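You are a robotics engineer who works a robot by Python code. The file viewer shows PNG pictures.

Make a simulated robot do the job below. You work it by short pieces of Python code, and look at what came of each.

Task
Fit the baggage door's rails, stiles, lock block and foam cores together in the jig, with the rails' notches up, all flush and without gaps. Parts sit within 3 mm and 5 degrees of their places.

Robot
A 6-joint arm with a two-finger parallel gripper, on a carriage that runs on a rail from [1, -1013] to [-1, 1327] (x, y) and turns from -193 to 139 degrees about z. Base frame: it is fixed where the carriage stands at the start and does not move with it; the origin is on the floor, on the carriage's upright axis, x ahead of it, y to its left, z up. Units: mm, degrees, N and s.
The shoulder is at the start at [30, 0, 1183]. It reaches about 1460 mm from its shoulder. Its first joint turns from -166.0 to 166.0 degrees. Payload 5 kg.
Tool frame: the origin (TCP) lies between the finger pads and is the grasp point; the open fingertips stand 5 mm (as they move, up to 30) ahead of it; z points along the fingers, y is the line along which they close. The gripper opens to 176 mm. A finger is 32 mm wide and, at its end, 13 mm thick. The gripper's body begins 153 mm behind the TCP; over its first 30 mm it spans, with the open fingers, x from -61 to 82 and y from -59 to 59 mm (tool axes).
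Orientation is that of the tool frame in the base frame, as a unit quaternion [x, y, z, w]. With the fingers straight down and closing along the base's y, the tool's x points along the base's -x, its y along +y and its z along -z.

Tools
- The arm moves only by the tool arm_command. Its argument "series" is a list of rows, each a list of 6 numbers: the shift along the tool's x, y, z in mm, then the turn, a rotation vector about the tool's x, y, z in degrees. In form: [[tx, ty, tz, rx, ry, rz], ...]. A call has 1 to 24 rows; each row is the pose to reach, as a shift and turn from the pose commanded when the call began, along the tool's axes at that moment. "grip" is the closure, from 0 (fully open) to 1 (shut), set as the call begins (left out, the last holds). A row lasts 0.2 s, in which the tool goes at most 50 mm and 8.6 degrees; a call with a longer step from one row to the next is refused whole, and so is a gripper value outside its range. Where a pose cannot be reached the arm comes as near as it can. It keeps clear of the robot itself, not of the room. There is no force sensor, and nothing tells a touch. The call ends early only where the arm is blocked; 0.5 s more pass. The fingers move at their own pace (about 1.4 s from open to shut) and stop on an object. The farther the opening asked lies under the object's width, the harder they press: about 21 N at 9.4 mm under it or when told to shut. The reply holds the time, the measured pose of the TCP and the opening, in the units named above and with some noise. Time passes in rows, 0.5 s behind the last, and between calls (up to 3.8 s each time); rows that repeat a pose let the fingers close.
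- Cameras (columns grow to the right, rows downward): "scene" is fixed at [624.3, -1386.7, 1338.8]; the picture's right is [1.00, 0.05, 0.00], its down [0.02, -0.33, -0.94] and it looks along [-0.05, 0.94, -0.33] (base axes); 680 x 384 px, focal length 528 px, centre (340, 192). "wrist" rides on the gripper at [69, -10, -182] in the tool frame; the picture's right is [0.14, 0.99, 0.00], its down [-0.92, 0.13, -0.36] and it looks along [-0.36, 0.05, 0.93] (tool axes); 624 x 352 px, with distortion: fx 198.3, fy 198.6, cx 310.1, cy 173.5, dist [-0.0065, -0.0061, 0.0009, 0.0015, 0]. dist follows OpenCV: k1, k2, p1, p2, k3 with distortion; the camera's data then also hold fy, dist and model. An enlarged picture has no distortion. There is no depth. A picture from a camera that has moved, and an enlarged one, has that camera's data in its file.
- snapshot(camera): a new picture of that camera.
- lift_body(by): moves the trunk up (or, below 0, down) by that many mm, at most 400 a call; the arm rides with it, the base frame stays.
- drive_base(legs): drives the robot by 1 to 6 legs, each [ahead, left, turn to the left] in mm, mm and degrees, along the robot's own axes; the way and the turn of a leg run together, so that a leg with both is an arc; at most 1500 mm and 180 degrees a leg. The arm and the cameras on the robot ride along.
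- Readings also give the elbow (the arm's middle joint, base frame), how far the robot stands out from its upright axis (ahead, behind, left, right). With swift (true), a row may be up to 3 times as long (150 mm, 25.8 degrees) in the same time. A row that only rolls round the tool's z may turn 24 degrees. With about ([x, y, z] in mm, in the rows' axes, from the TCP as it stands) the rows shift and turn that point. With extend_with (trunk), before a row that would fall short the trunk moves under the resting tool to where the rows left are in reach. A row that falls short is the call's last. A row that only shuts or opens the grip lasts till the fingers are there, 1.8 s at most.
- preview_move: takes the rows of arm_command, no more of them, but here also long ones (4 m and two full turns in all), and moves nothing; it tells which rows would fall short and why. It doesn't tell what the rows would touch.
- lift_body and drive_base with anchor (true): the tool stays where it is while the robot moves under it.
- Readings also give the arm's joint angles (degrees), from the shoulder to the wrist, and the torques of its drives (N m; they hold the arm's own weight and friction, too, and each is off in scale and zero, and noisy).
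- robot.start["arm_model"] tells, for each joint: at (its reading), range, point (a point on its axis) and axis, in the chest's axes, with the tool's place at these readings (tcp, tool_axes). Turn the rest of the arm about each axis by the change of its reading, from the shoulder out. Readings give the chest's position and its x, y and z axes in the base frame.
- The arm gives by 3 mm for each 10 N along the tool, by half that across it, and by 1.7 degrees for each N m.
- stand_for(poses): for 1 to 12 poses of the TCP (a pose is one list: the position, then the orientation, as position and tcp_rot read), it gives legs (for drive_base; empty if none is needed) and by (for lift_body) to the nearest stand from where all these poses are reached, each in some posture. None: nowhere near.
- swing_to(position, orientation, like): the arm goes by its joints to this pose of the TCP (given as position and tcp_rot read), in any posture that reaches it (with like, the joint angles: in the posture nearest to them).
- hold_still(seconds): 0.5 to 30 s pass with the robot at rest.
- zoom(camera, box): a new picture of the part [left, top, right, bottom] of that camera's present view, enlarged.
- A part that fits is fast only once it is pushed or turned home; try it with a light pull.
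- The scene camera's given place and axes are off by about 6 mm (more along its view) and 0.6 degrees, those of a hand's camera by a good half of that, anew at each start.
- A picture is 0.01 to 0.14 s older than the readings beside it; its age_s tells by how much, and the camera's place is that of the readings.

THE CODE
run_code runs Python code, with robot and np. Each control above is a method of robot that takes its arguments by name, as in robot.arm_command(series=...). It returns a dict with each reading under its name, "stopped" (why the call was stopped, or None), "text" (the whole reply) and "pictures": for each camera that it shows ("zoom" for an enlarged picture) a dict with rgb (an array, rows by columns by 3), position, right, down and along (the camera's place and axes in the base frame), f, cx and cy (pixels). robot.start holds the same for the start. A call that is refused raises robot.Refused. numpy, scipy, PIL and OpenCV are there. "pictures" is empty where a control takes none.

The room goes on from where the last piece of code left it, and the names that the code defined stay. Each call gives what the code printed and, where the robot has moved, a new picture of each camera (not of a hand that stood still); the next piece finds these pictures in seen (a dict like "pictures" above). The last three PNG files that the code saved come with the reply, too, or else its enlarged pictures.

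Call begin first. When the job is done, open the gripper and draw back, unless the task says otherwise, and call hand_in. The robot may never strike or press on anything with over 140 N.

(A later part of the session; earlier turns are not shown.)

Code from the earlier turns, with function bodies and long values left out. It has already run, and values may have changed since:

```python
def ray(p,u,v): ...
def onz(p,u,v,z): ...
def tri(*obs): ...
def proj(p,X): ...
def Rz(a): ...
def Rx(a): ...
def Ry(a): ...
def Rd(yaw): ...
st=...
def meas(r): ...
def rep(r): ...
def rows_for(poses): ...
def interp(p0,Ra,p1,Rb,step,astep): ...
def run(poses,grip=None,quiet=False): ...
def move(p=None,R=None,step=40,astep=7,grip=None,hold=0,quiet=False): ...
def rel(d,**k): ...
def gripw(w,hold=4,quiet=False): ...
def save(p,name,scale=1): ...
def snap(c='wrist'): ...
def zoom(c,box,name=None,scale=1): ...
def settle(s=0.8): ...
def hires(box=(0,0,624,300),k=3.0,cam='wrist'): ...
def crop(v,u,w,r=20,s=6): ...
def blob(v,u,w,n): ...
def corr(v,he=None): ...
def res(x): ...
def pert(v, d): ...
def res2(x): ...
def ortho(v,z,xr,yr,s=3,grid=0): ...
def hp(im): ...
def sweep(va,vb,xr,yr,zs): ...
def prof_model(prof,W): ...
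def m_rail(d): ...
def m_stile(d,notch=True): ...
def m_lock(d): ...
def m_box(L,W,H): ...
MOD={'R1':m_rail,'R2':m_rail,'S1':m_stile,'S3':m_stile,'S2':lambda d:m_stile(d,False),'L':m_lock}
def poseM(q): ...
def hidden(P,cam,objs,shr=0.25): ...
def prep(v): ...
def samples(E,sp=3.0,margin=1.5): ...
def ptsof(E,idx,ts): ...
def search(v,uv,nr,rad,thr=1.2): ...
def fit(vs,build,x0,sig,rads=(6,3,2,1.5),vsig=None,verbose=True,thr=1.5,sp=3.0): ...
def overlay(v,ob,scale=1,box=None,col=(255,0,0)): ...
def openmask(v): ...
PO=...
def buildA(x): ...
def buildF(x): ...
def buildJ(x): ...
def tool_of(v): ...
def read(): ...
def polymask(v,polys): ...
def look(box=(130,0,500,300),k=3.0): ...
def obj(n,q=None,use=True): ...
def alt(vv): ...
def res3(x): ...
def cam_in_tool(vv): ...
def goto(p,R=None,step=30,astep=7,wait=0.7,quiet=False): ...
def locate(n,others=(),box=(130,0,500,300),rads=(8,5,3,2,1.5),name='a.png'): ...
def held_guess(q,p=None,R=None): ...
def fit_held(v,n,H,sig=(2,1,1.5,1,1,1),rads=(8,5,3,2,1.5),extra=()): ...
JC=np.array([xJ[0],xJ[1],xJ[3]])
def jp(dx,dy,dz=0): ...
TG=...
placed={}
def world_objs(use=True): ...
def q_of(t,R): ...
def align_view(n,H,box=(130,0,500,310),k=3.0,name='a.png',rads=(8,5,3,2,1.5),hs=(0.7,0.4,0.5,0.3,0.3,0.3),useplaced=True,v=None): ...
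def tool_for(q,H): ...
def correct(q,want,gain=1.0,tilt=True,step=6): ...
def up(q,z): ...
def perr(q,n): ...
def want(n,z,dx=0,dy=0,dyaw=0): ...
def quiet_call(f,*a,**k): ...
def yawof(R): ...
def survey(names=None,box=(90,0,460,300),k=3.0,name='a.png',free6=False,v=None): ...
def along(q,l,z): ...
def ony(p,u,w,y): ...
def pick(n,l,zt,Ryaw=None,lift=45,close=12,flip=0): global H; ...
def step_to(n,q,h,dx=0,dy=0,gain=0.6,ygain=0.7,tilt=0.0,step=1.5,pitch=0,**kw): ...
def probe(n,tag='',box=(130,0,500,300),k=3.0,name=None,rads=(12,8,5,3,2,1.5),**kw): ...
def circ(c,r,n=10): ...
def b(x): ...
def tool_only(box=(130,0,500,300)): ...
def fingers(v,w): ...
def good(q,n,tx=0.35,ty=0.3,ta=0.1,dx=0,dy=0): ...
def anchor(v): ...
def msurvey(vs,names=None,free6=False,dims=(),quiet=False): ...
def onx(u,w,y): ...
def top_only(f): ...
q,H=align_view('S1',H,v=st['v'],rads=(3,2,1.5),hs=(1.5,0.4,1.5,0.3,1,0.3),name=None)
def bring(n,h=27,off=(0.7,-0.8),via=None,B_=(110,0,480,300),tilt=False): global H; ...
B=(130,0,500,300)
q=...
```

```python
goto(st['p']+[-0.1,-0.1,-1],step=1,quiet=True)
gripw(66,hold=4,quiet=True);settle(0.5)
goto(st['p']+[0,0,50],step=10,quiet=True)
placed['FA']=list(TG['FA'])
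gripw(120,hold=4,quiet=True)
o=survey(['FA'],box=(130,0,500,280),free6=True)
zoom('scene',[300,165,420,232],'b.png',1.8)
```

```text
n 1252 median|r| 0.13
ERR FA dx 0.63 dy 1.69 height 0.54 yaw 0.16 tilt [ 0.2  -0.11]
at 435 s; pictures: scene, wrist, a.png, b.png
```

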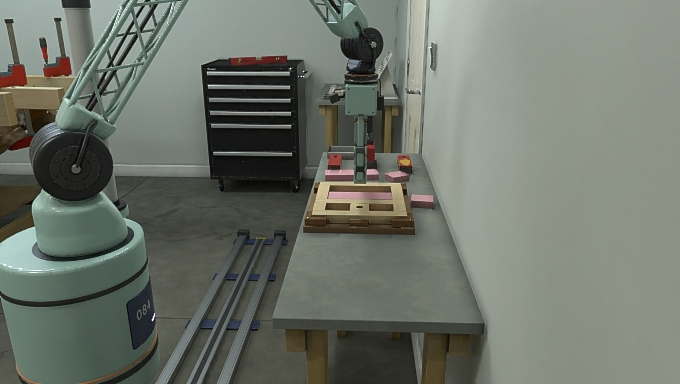

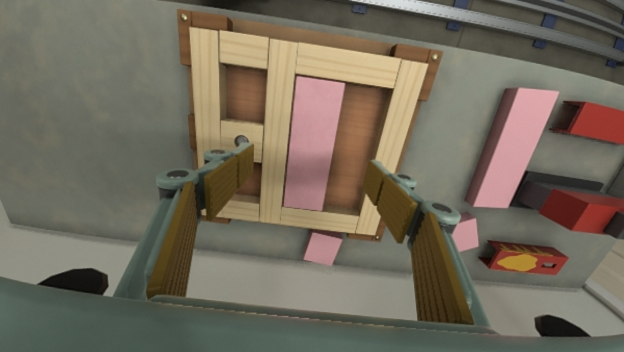

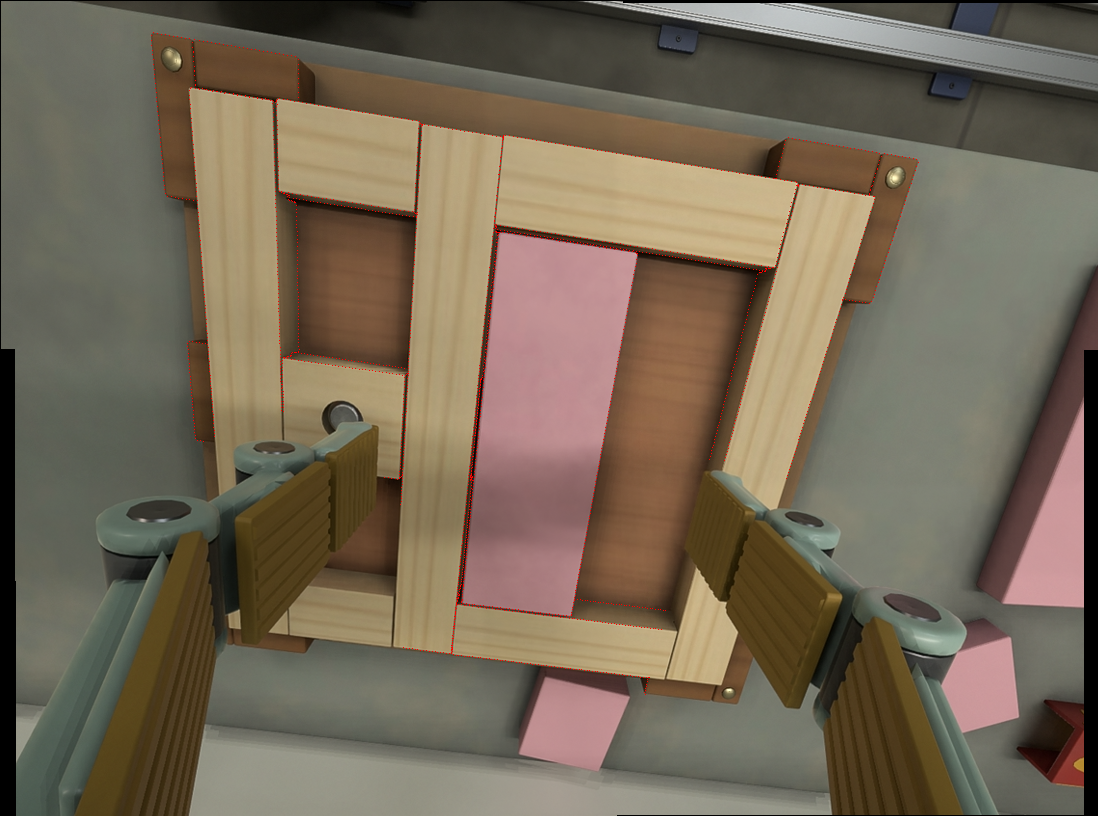

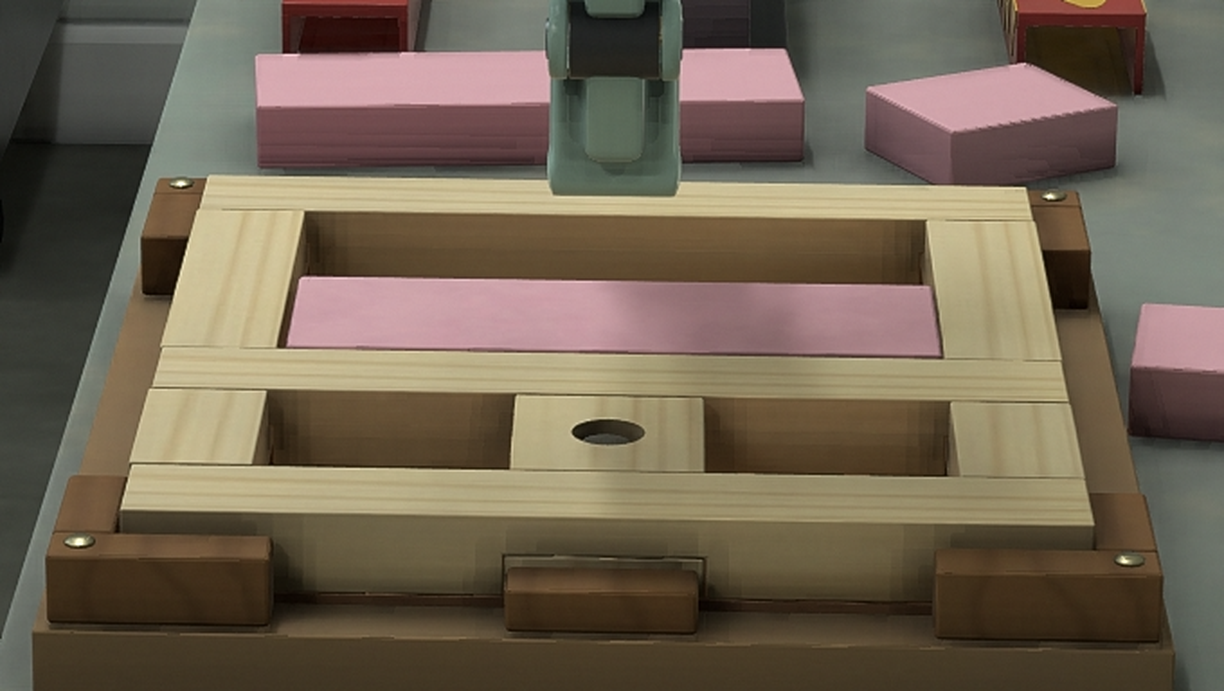

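```python
placed['FA']=[o['FA'][0],o['FA'][1],JC[2],o['FA'][3]]
gripw(0.5,hold=7,quiet=True)
goto([612,58,905],Rd(0),step=15,quiet=True)
goto([612,58,858],step=6,quiet=True)
tp,tR=tool_only()
def fa(n='FA',name='a.png'):
    o=survey([n],box=(130,0,500,280),name=name);placed[n]=[o[n][0],o[n][1],JC[2],o[n][3]];return o[n][1]-TG[n][1]
d=fa()
goto(st['p']+[0,-6,0],step=1.5,quiet=True);d=fa();print(st['p'])
```

```text
tool [611.79  58.98 857.09] yaw -0.01 cmd [612.  58. 858.]
n 877 median|r| 0.17
ERR FA dx 0.60 dy 1.73 height 0.00 yaw 0.10 tilt [0. 0.]
n 883 median|r| 0.17
ERR FA dx 0.60 dy 1.67 height 0.00 yaw 0.02 tilt [0. 0.]
[612.  52. 858.]
at 444 s; pictures: scene, wrist, a.png
```

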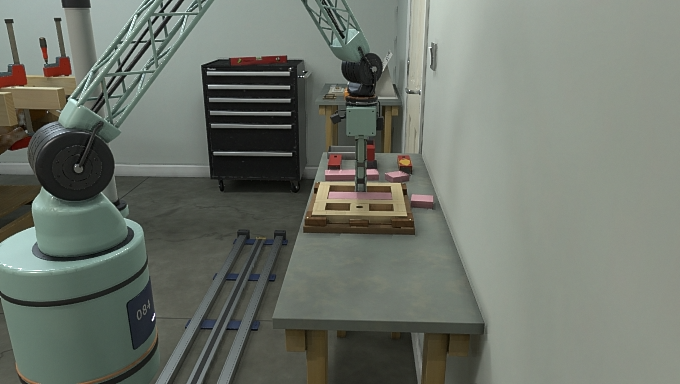

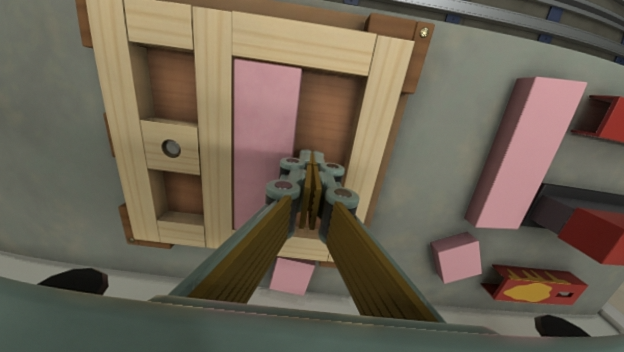

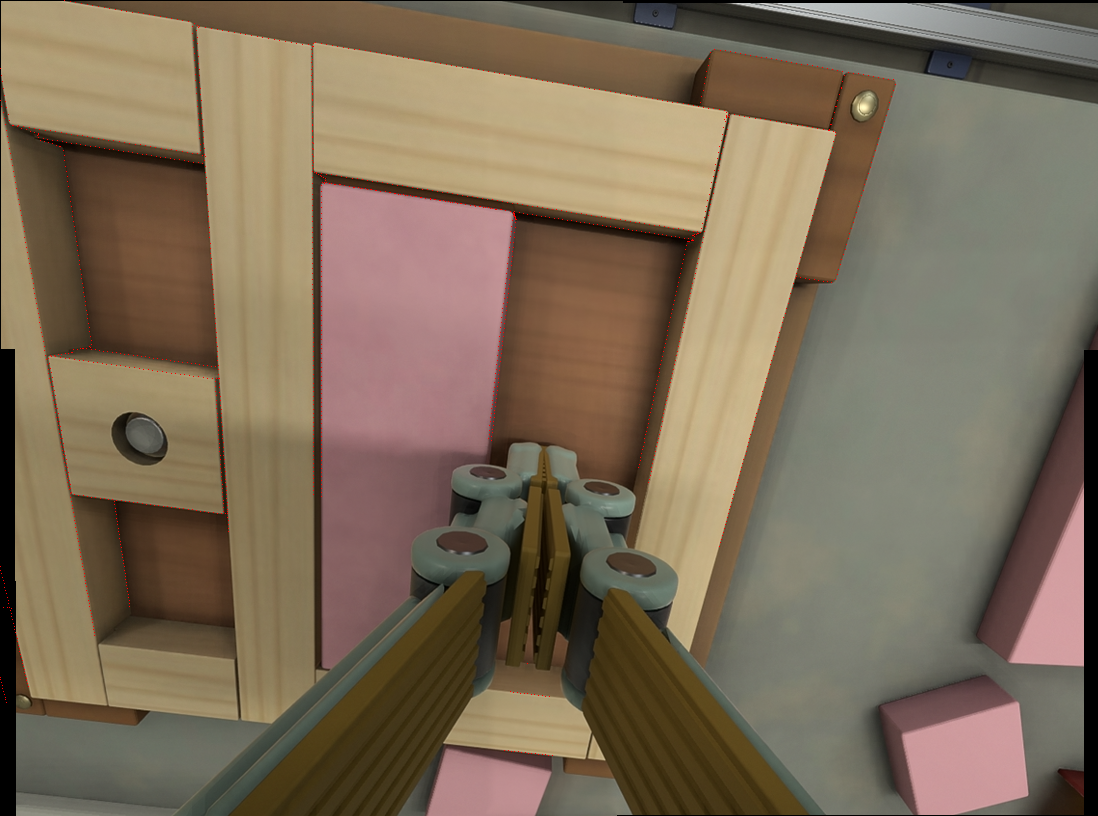

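```python
for i in range(9):
    goto(st['p']+[0,-1.2 if d>0.9 else -0.7,0],step=0.6,quiet=True);d=fa();print(st['p'],st['last']['joint torques'])
    if d<-0.1 or st['p'][1]<42.5: break
```

```text
n 899 median|r| 0.18
ERR FA dx 0.61 dy 1.64 height 0.00 yaw 0.05 tilt [0. 0.]
[612.   50.8 858. ] [0.28, -60.7, 1.17, -13.66, 0.05, 0.49, 0.44]
n 862 median|r| 0.17
ERR FA dx 0.60 dy 1.63 height 0.00 yaw 0.08 tilt [0. 0.]
[612.   49.6 858. ] [0.09, -59.4, 1.06, -13.07, 0.0, 0.27, 0.43]
n 846 median|r| 0.15
ERR FA dx 0.61 dy 1.70 height 0.00 yaw 0.18 tilt [0. 0.]
[612.   48.4 858. ] [-0.73, -60.47, 0.87, -12.99, 0.03, 0.28, 0.49]
n 869 median|r| 0.16
ERR FA dx 0.59 dy 1.69 height 0.00 yaw 0.17 tilt [0. 0.]
[612.   47.2 858. ] [0.11, -60.03, 0.48, -13.12, 0.16, 0.33, 0.45]
n 869 median|r| 0.16
ERR FA dx 0.60 dy 1.71 height 0.00 yaw 0.20 tilt [0. 0.]
[612.  46. 858.] [0.65, -59.65, 1.09, -12.64, 0.13, 0.37, 0.36]
n 874 median|r| 0.16
ERR FA dx 0.60 dy 1.70 height 0.00 yaw 0.20 tilt [0. 0.]
[612.   44.8 858. ] [0.33, -60.29, 0.85, -12.98, 0.13, 0.27, 0.35]
n 874 median|r| 0.17
ERR FA dx 0.72 dy 0.67 height 0.00 yaw 0.03 tilt [0. 0.]
[612.   43.6 858. ] [-0.74, -58.48, 1.7, -12.28, 0.06, 0.57, 0.48]
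n 872 median|r| 0.16
ERR FA dx 0.71 dy 0.65 height 0.00 yaw 0.01 tilt [0. 0.]
[612.   42.9 858. ] [-0.67, -58.12, 1.37, -11.4, 0.12, 0.53, 0.37]
n 879 median|r| 0.17
ERR FA dx 0.66 dy -0.19 height 0.00 yaw 0.05 tilt [0. 0.]
[612.   42.2 858. ] [-0.08, -58.26, 1.14, -12.64, 0.07, 0.38, 0.52]
at 457 s; pictures: scene, wrist, a.png
```

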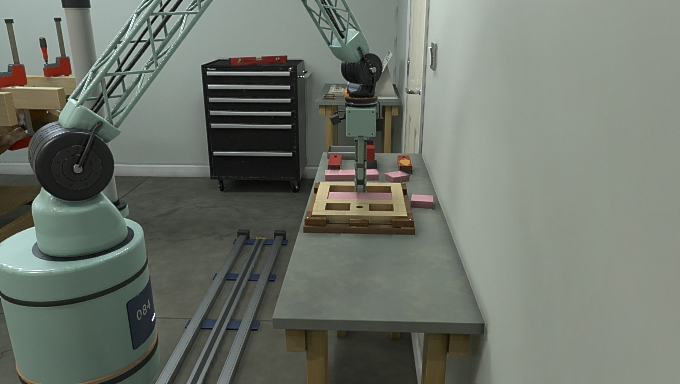

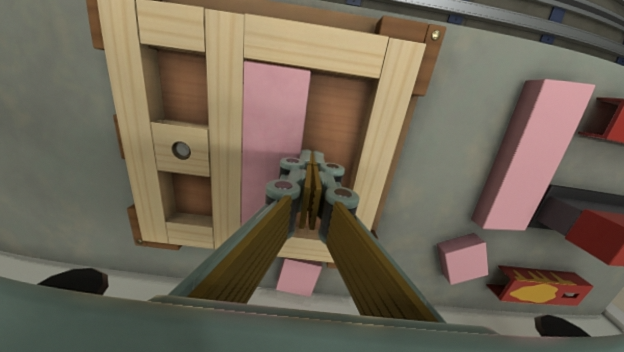

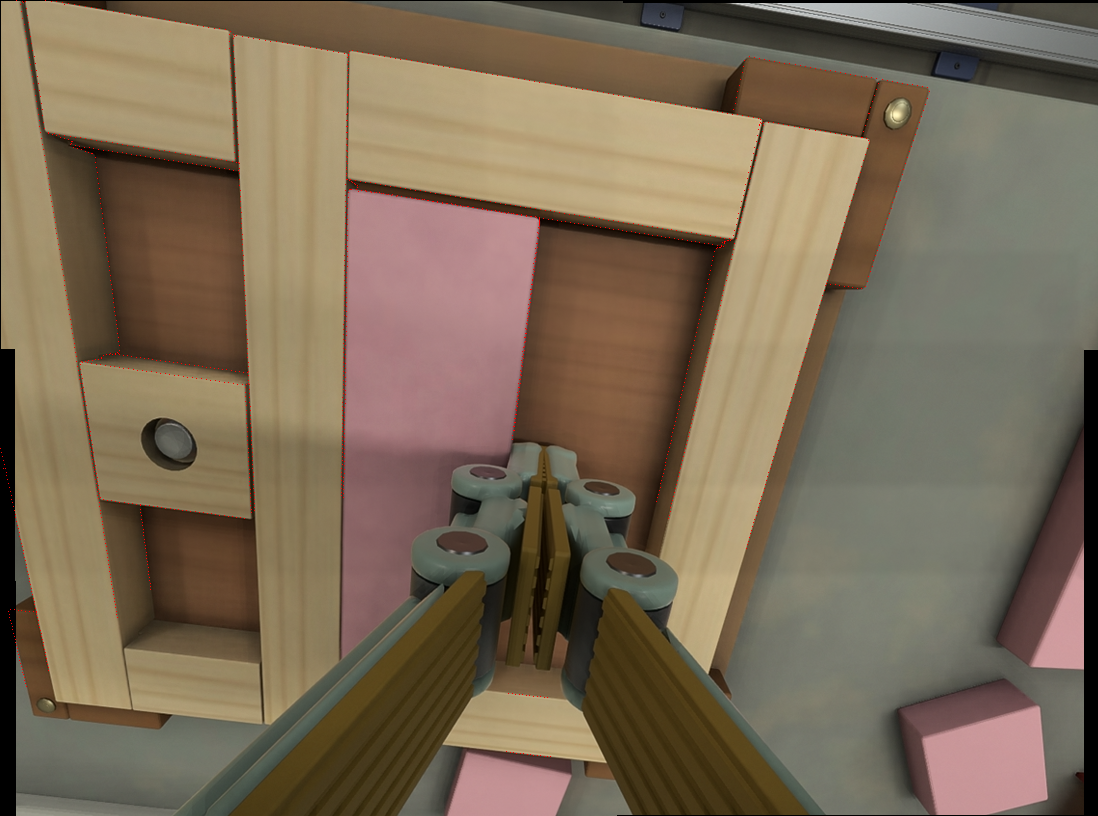

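```python
goto(st['p']+[0,8,0],step=3,quiet=True);move(st['p']+[0,0,60],step=12,quiet=True)
gripw(69,hold=5,quiet=True)
d=fa(name=None)
TG['FB']=[611.1,(placed['FA'][1]+29.35+92.8)/2,JC[2],-0.08];print(TG['FB'])
move([570,220,925],Rd(3),step=25,quiet=True)
goto(along(PO['FB'],-6,925),Rd(PO['FB'][3]),step=15,quiet=True)
goto(along(PO['FB'],-6,875),step=10)
xx,v=locate('FB',['FC']);PO['FB']=list(xx)
zoom('scene',[300,70,420,200],'b.png',1.8)
```

```text
n 1254 median|r| 0.15
ERR FA dx 0.67 dy 1.28 height 0.00 yaw -0.03 tilt [0. 0.]
[611.1, np.float64(63.21578830990126), np.float64(821.05), -0.08]
t 468.9 pos [573.1 299.4 873.3] err [-0.51  0.57 -1.7 ] rerr [0.0, -0.11, 0.0] w 69.2 stop None
n 152 median|r| 0.1
FB now [579.82 298.89 801.96   4.89] was [579.59 299.34 800.8    4.93] sd [0.06 0.04 0.15 0.04]
at 469 s; pictures: scene, wrist, a.png, b.png
```

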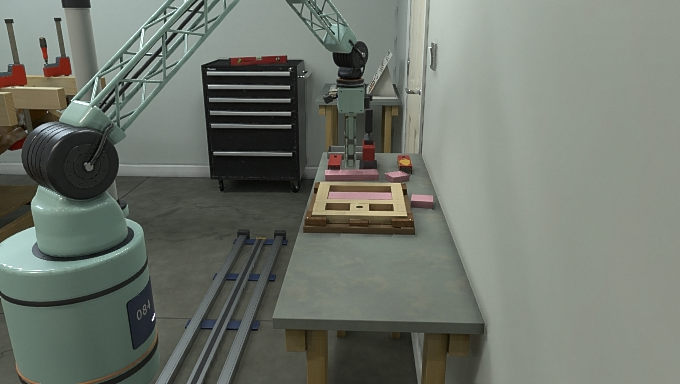

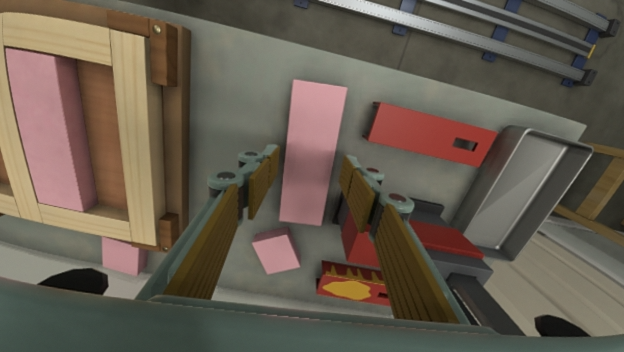

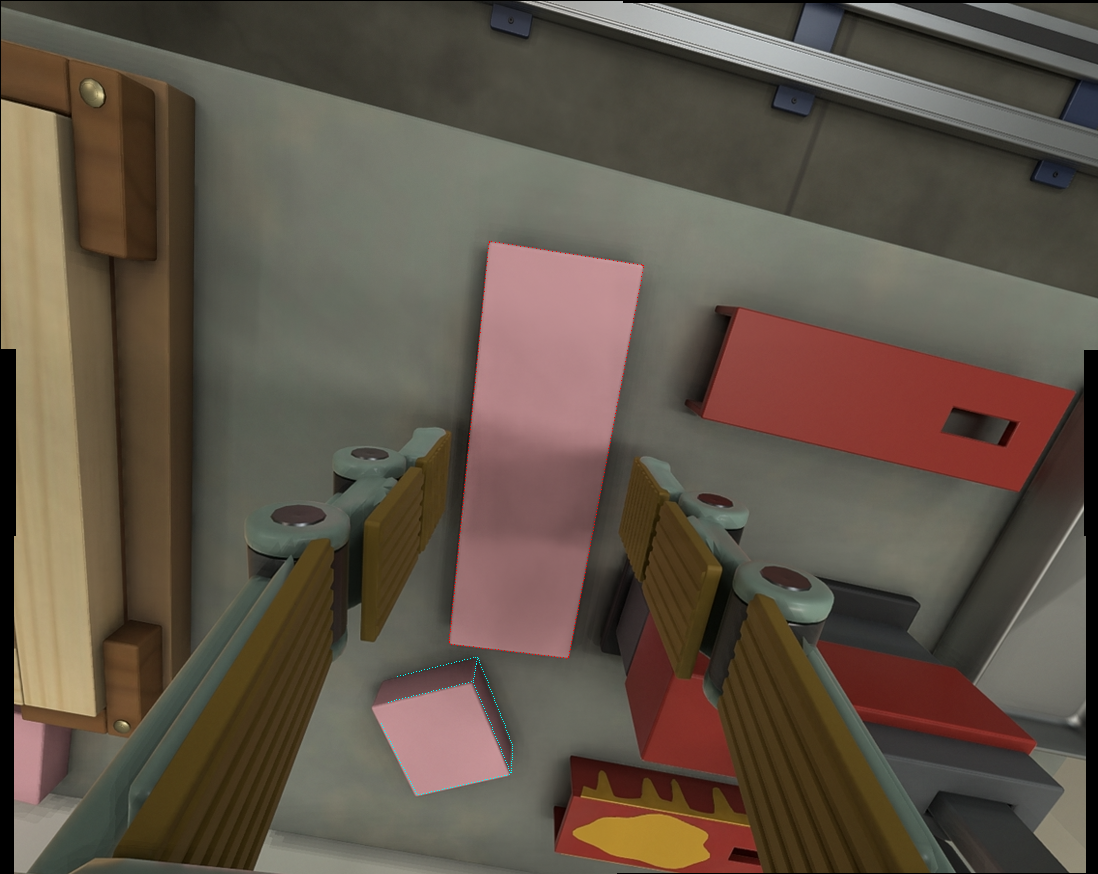

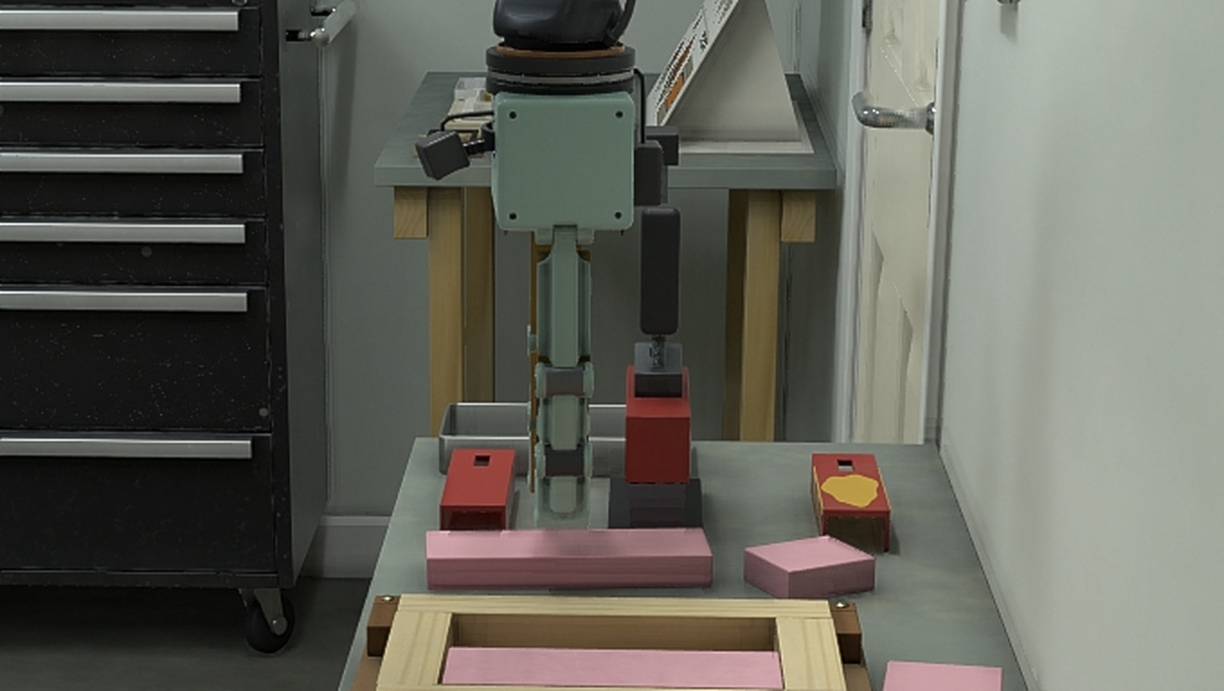

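```python
move(st['p']+[0,0,45],step=12,quiet=True)
move([580,200,920],Rd(0),step=20,quiet=True);gripw(130,hold=4,quiet=True)
goto([640,-15,895],Rd(0),step=25,quiet=True)
v=anchor(look((200,20,440,240),k=5))
placed['FA'][1]=3.0
o,V,ob=msurvey([v],['FA'])
save(ortho(V[0],842,(505,715),(-50,110),6,10),'a.png')
```

```text
n 730 median|r| 0.16
ERR FA dx 0.71 dy 1.44 height 0.00 yaw -0.09 tilt [0. 0.]
at 476 s; pictures: scene, wrist, a.png
```

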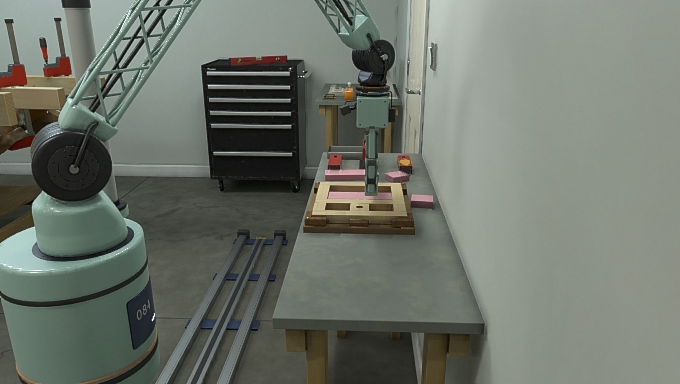

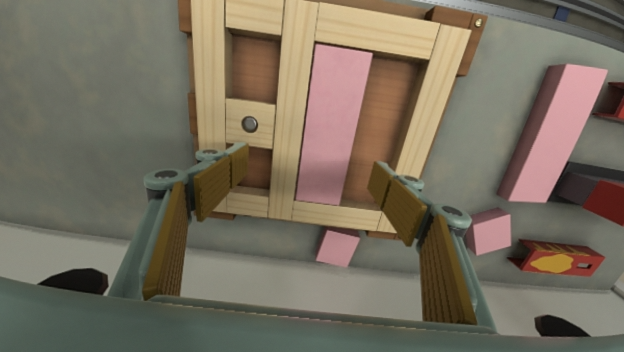

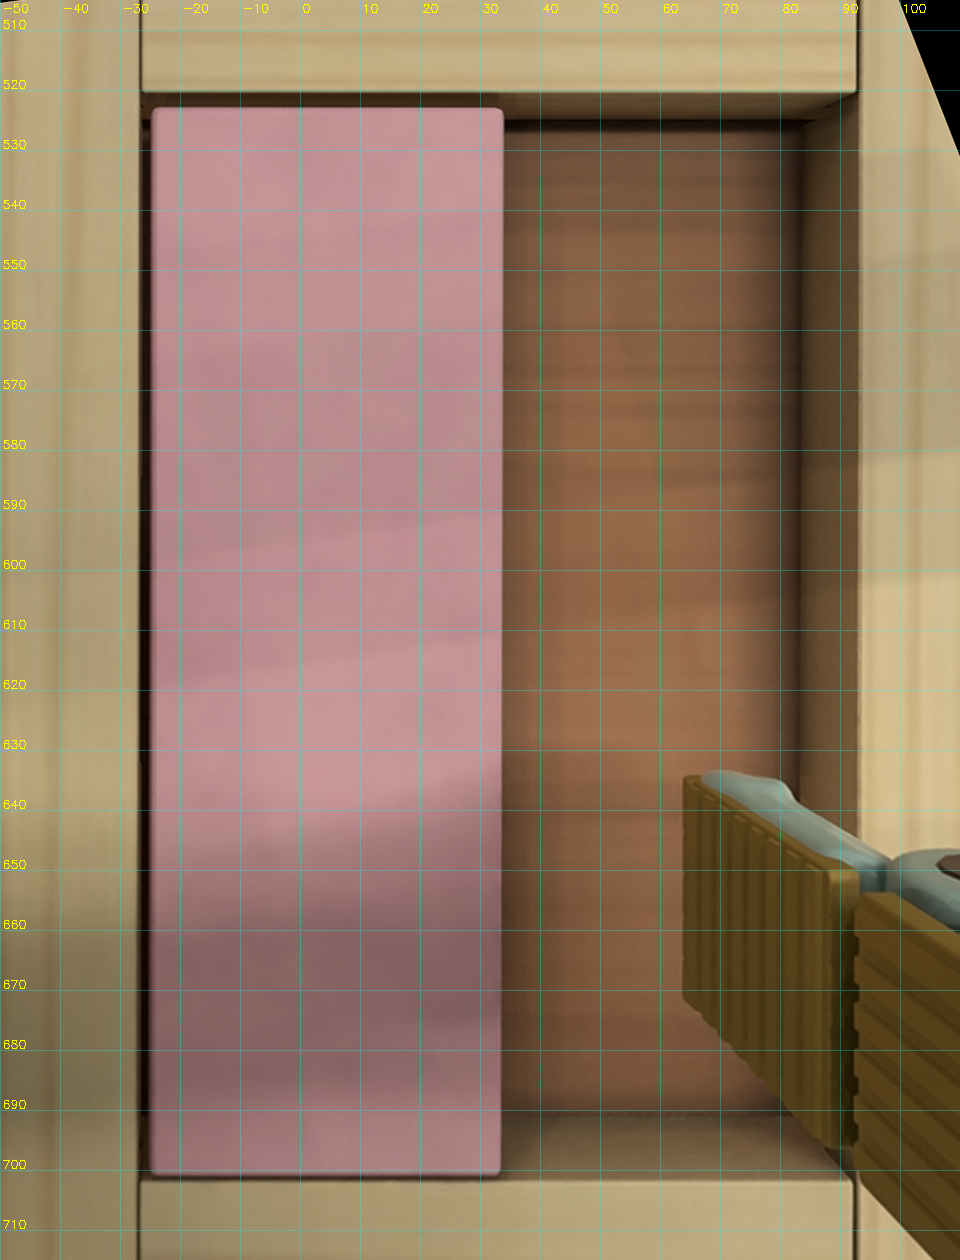

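```python
placed['FA']=list(o['FA'][:4])
gripw(104,hold=4,quiet=True)
goto([564,-14.5,895],Rd(0),step=15,quiet=True)
goto([564,-14.5,876],step=5,quiet=True)
tp,tR=tool_only()
goto([st['p'][0]+563-tp[0],st['p'][1]-13.4-tp[1],856],step=4,quiet=True)
tp,tR=tool_only();save(overlay(st['v'],st['ob']),'a.png');zoom('scene',[300,165,420,232],'b.png',1.8)
```

```text
tool [563.53 -13.32 875.37] yaw 0.06 cmd [564.  -14.5 876. ]
tool [562.36 -13.46 854.84] yaw 0.06 cmd [563.47 -14.58 856.  ]
at 484 s; pictures: scene, wrist, a.png, b.png
```

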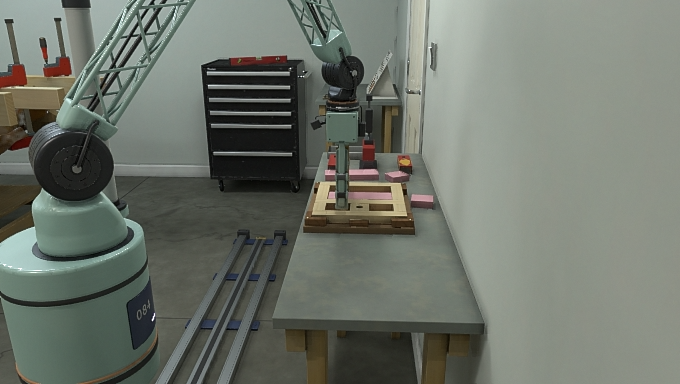

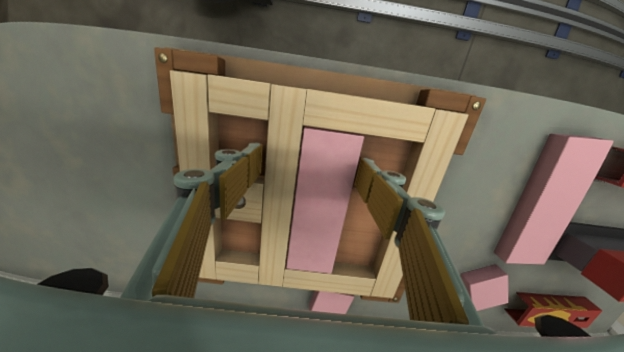

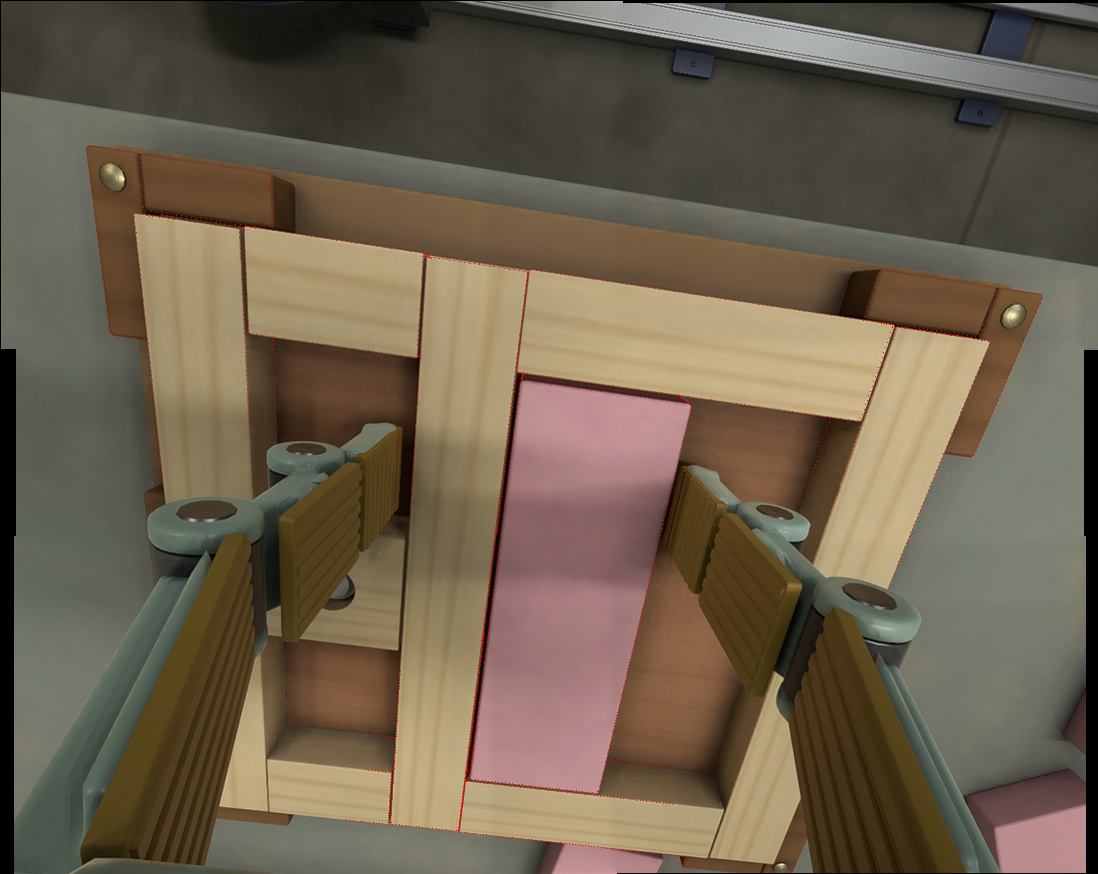

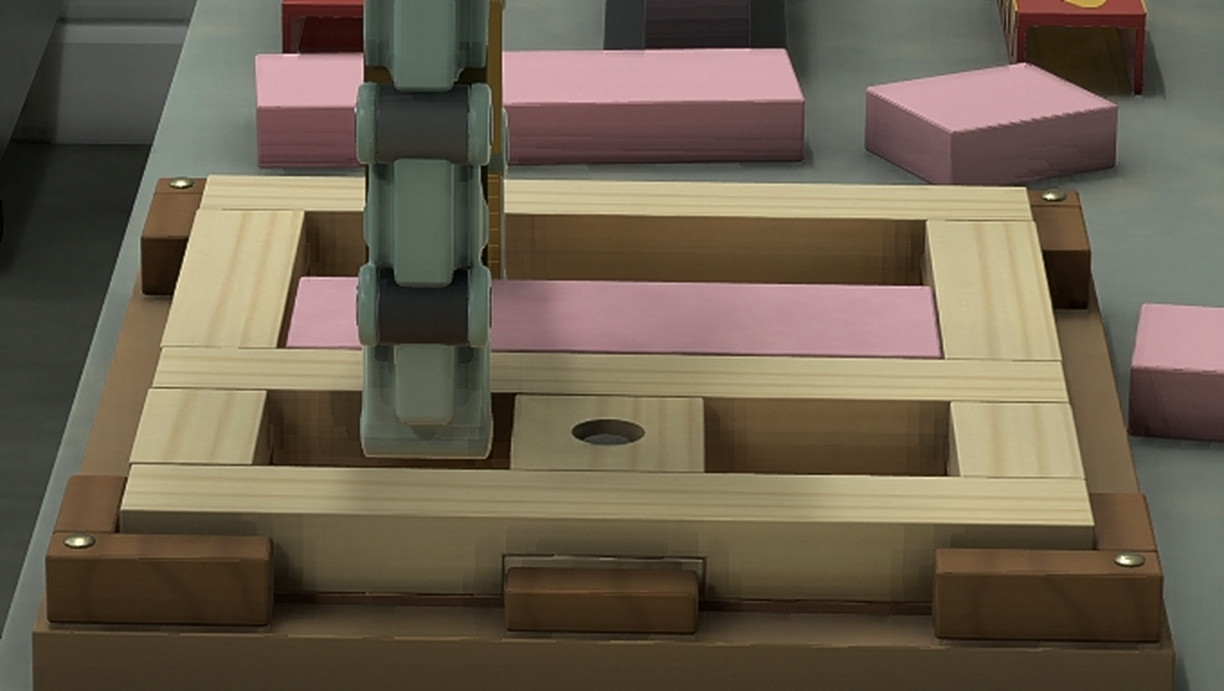

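```python
gripw(87.5,hold=5,quiet=True);settle(0.5);print('w',st['last']['grip_width'])
placed['FA'][1]=3.0
o=survey(['FA'],box=(130,0,500,300),free6=True,name='a.png');zoom('scene',[300,165,420,232],'b.png',1.8)
gripw(102,hold=4,quiet=True);settle(1.0)
o=survey(['FA'],box=(130,0,500,300),free6=True,name='c.png')
```

```text
w 90.8
n 902 median|r| 0.19
ERR FA dx 1.19 dy -0.30 height -0.79 yaw 0.01 tilt [-0.56 -0.19]
n 880 median|r| 0.18
ERR FA dx 0.92 dy -0.36 height -0.48 yaw -0.01 tilt [-0.37 -0.44]
at 488 s; pictures: scene, wrist, a.png, b.png, c.png
```

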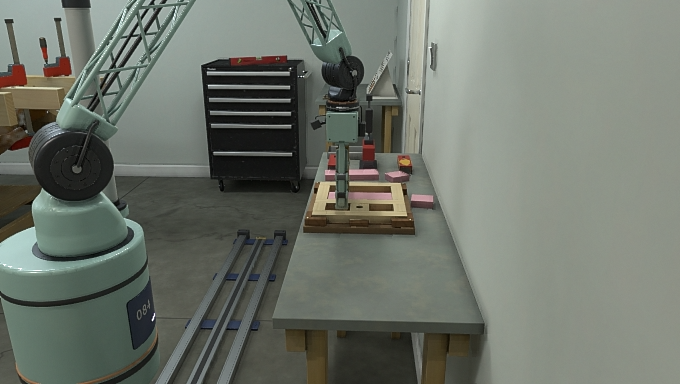

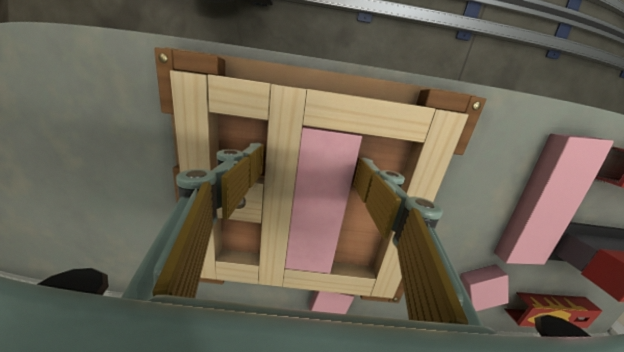

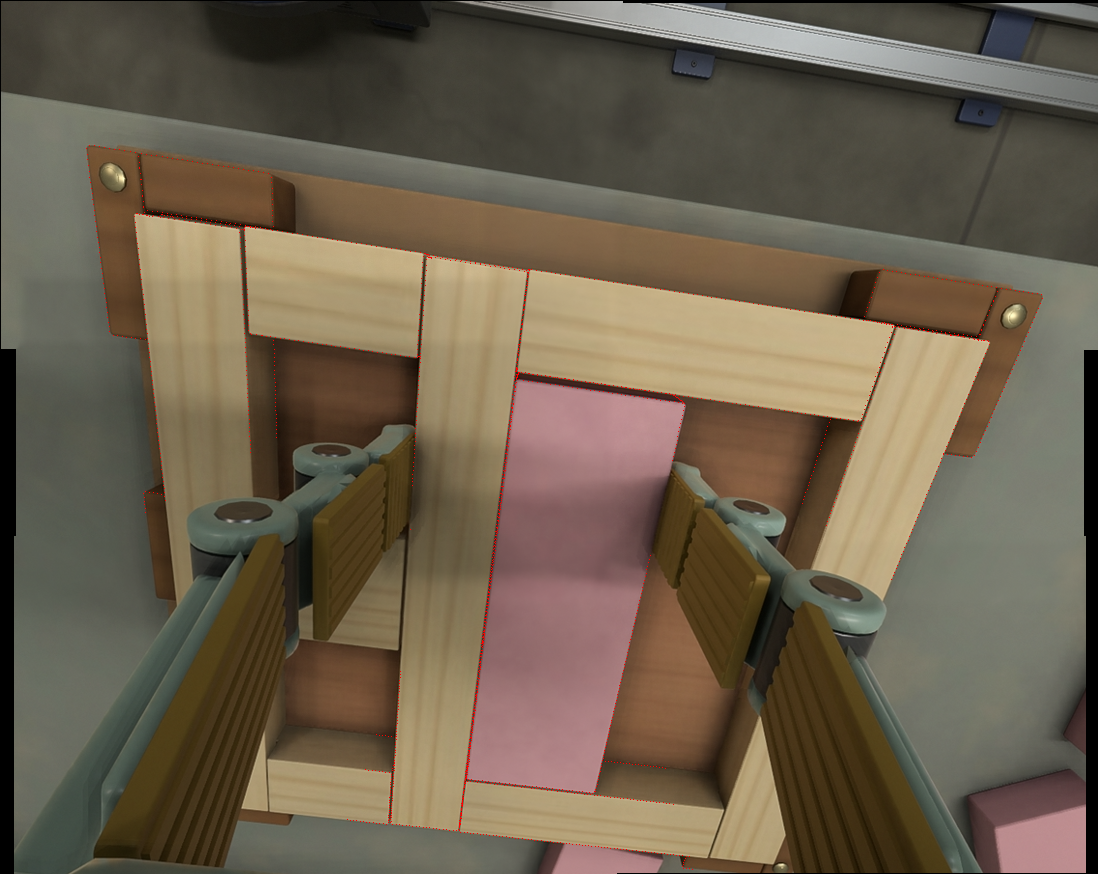

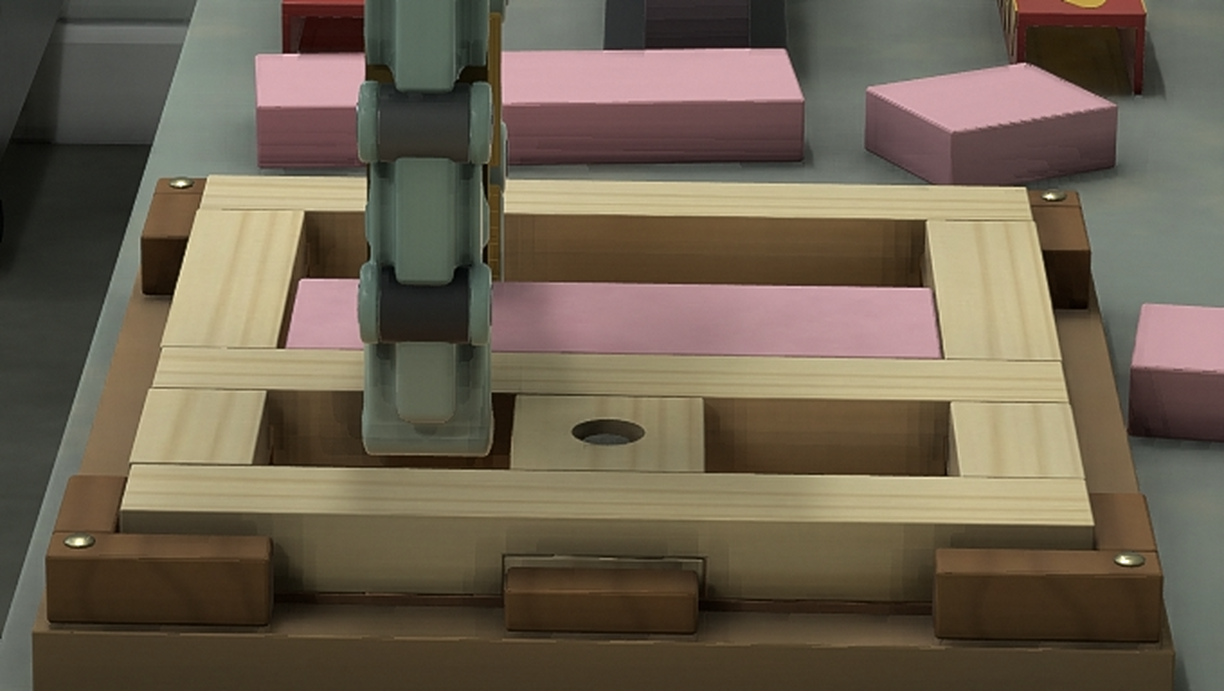

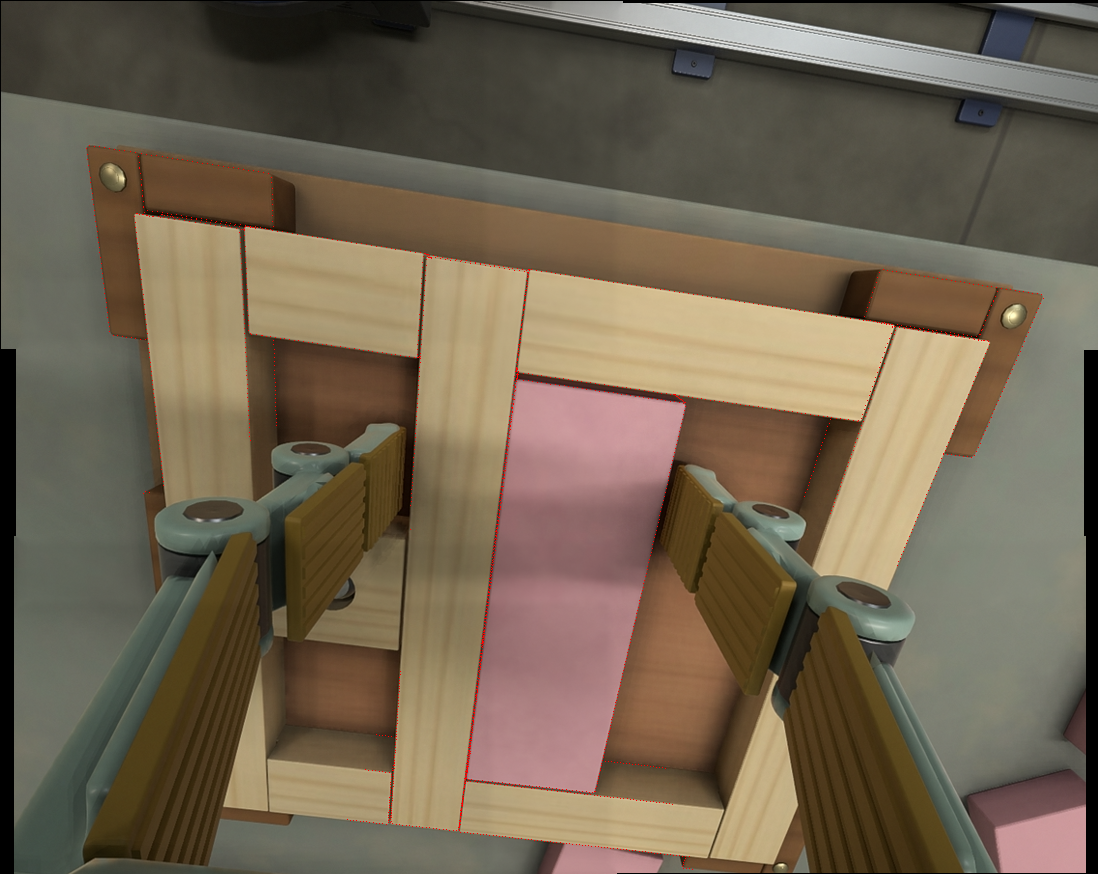

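```python
goto(st['p']+[0,0,60],step=8,quiet=True)
goto([620,10,920],quiet=True)
d=fa(name='c.png');assert d<0.2
TG['FB']=[611.1,62.35,JC[2],-0.08]
gripw(69,hold=5,quiet=True)
move([570,220,925],Rd(3),step=25,quiet=True)
goto(along(PO['FB'],-4,925),Rd(PO['FB'][3]),step=15,quiet=True)
goto(along(PO['FB'],-4,872),step=10)
old=np.array(PO['FB']);xx,v=locate('FB',['FC'],name=None);PO['FB']=list(xx)
assert np.linalg.norm(xx[:2]-old[:2])<3 and abs(xx[3]-old[3])<1
pick('FB',-4,843.3,lift=40,close=53)
move(st['p']+[0,-60,35],step=12,quiet=True)
q=bring('FB',h=28,B_=B)
```

```text
n 1245 median|r| 0.18
ERR FA dx 0.66 dy -0.15 height 0.00 yaw 0.07 tilt [0. 0.]
t 501.4 pos [574.3 299.8 871.5] err [-1.53  1.26 -0.5 ] rerr [-0.33, -0.24, -0.08] w 68.1 stop None
n 152 median|r| 0.11
FB now [579.96 299.23 801.45   4.84] was [579.82 298.89 801.96   4.89] sd [0.06 0.04 0.15 0.04]
width 58.8
n 194 median|r| 0.1
held d [ 0.5   0.06 -1.19  0.09  0.12 -0.27] sd [0.04 0.14 0.15 0.49 0.12 0.03]
H [-3.5   0.06 41.31] [-0.27  0.12  0.09] w 58.8
 cmd [608.21  61.55 890.36] 0.19 tool-cmd [-1.65  0.17 -1.83] [-0.33 -0.15  0.03] H [-3.53  0.11 41.27] [-0.26  0.15  0.22]
ERR FB dx -0.90 dy -0.74 height 26.22 yaw 0.05 tilt [-0.   -0.11]
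at 513 s; pictures: scene, wrist, c.png, b.png, a.png
```

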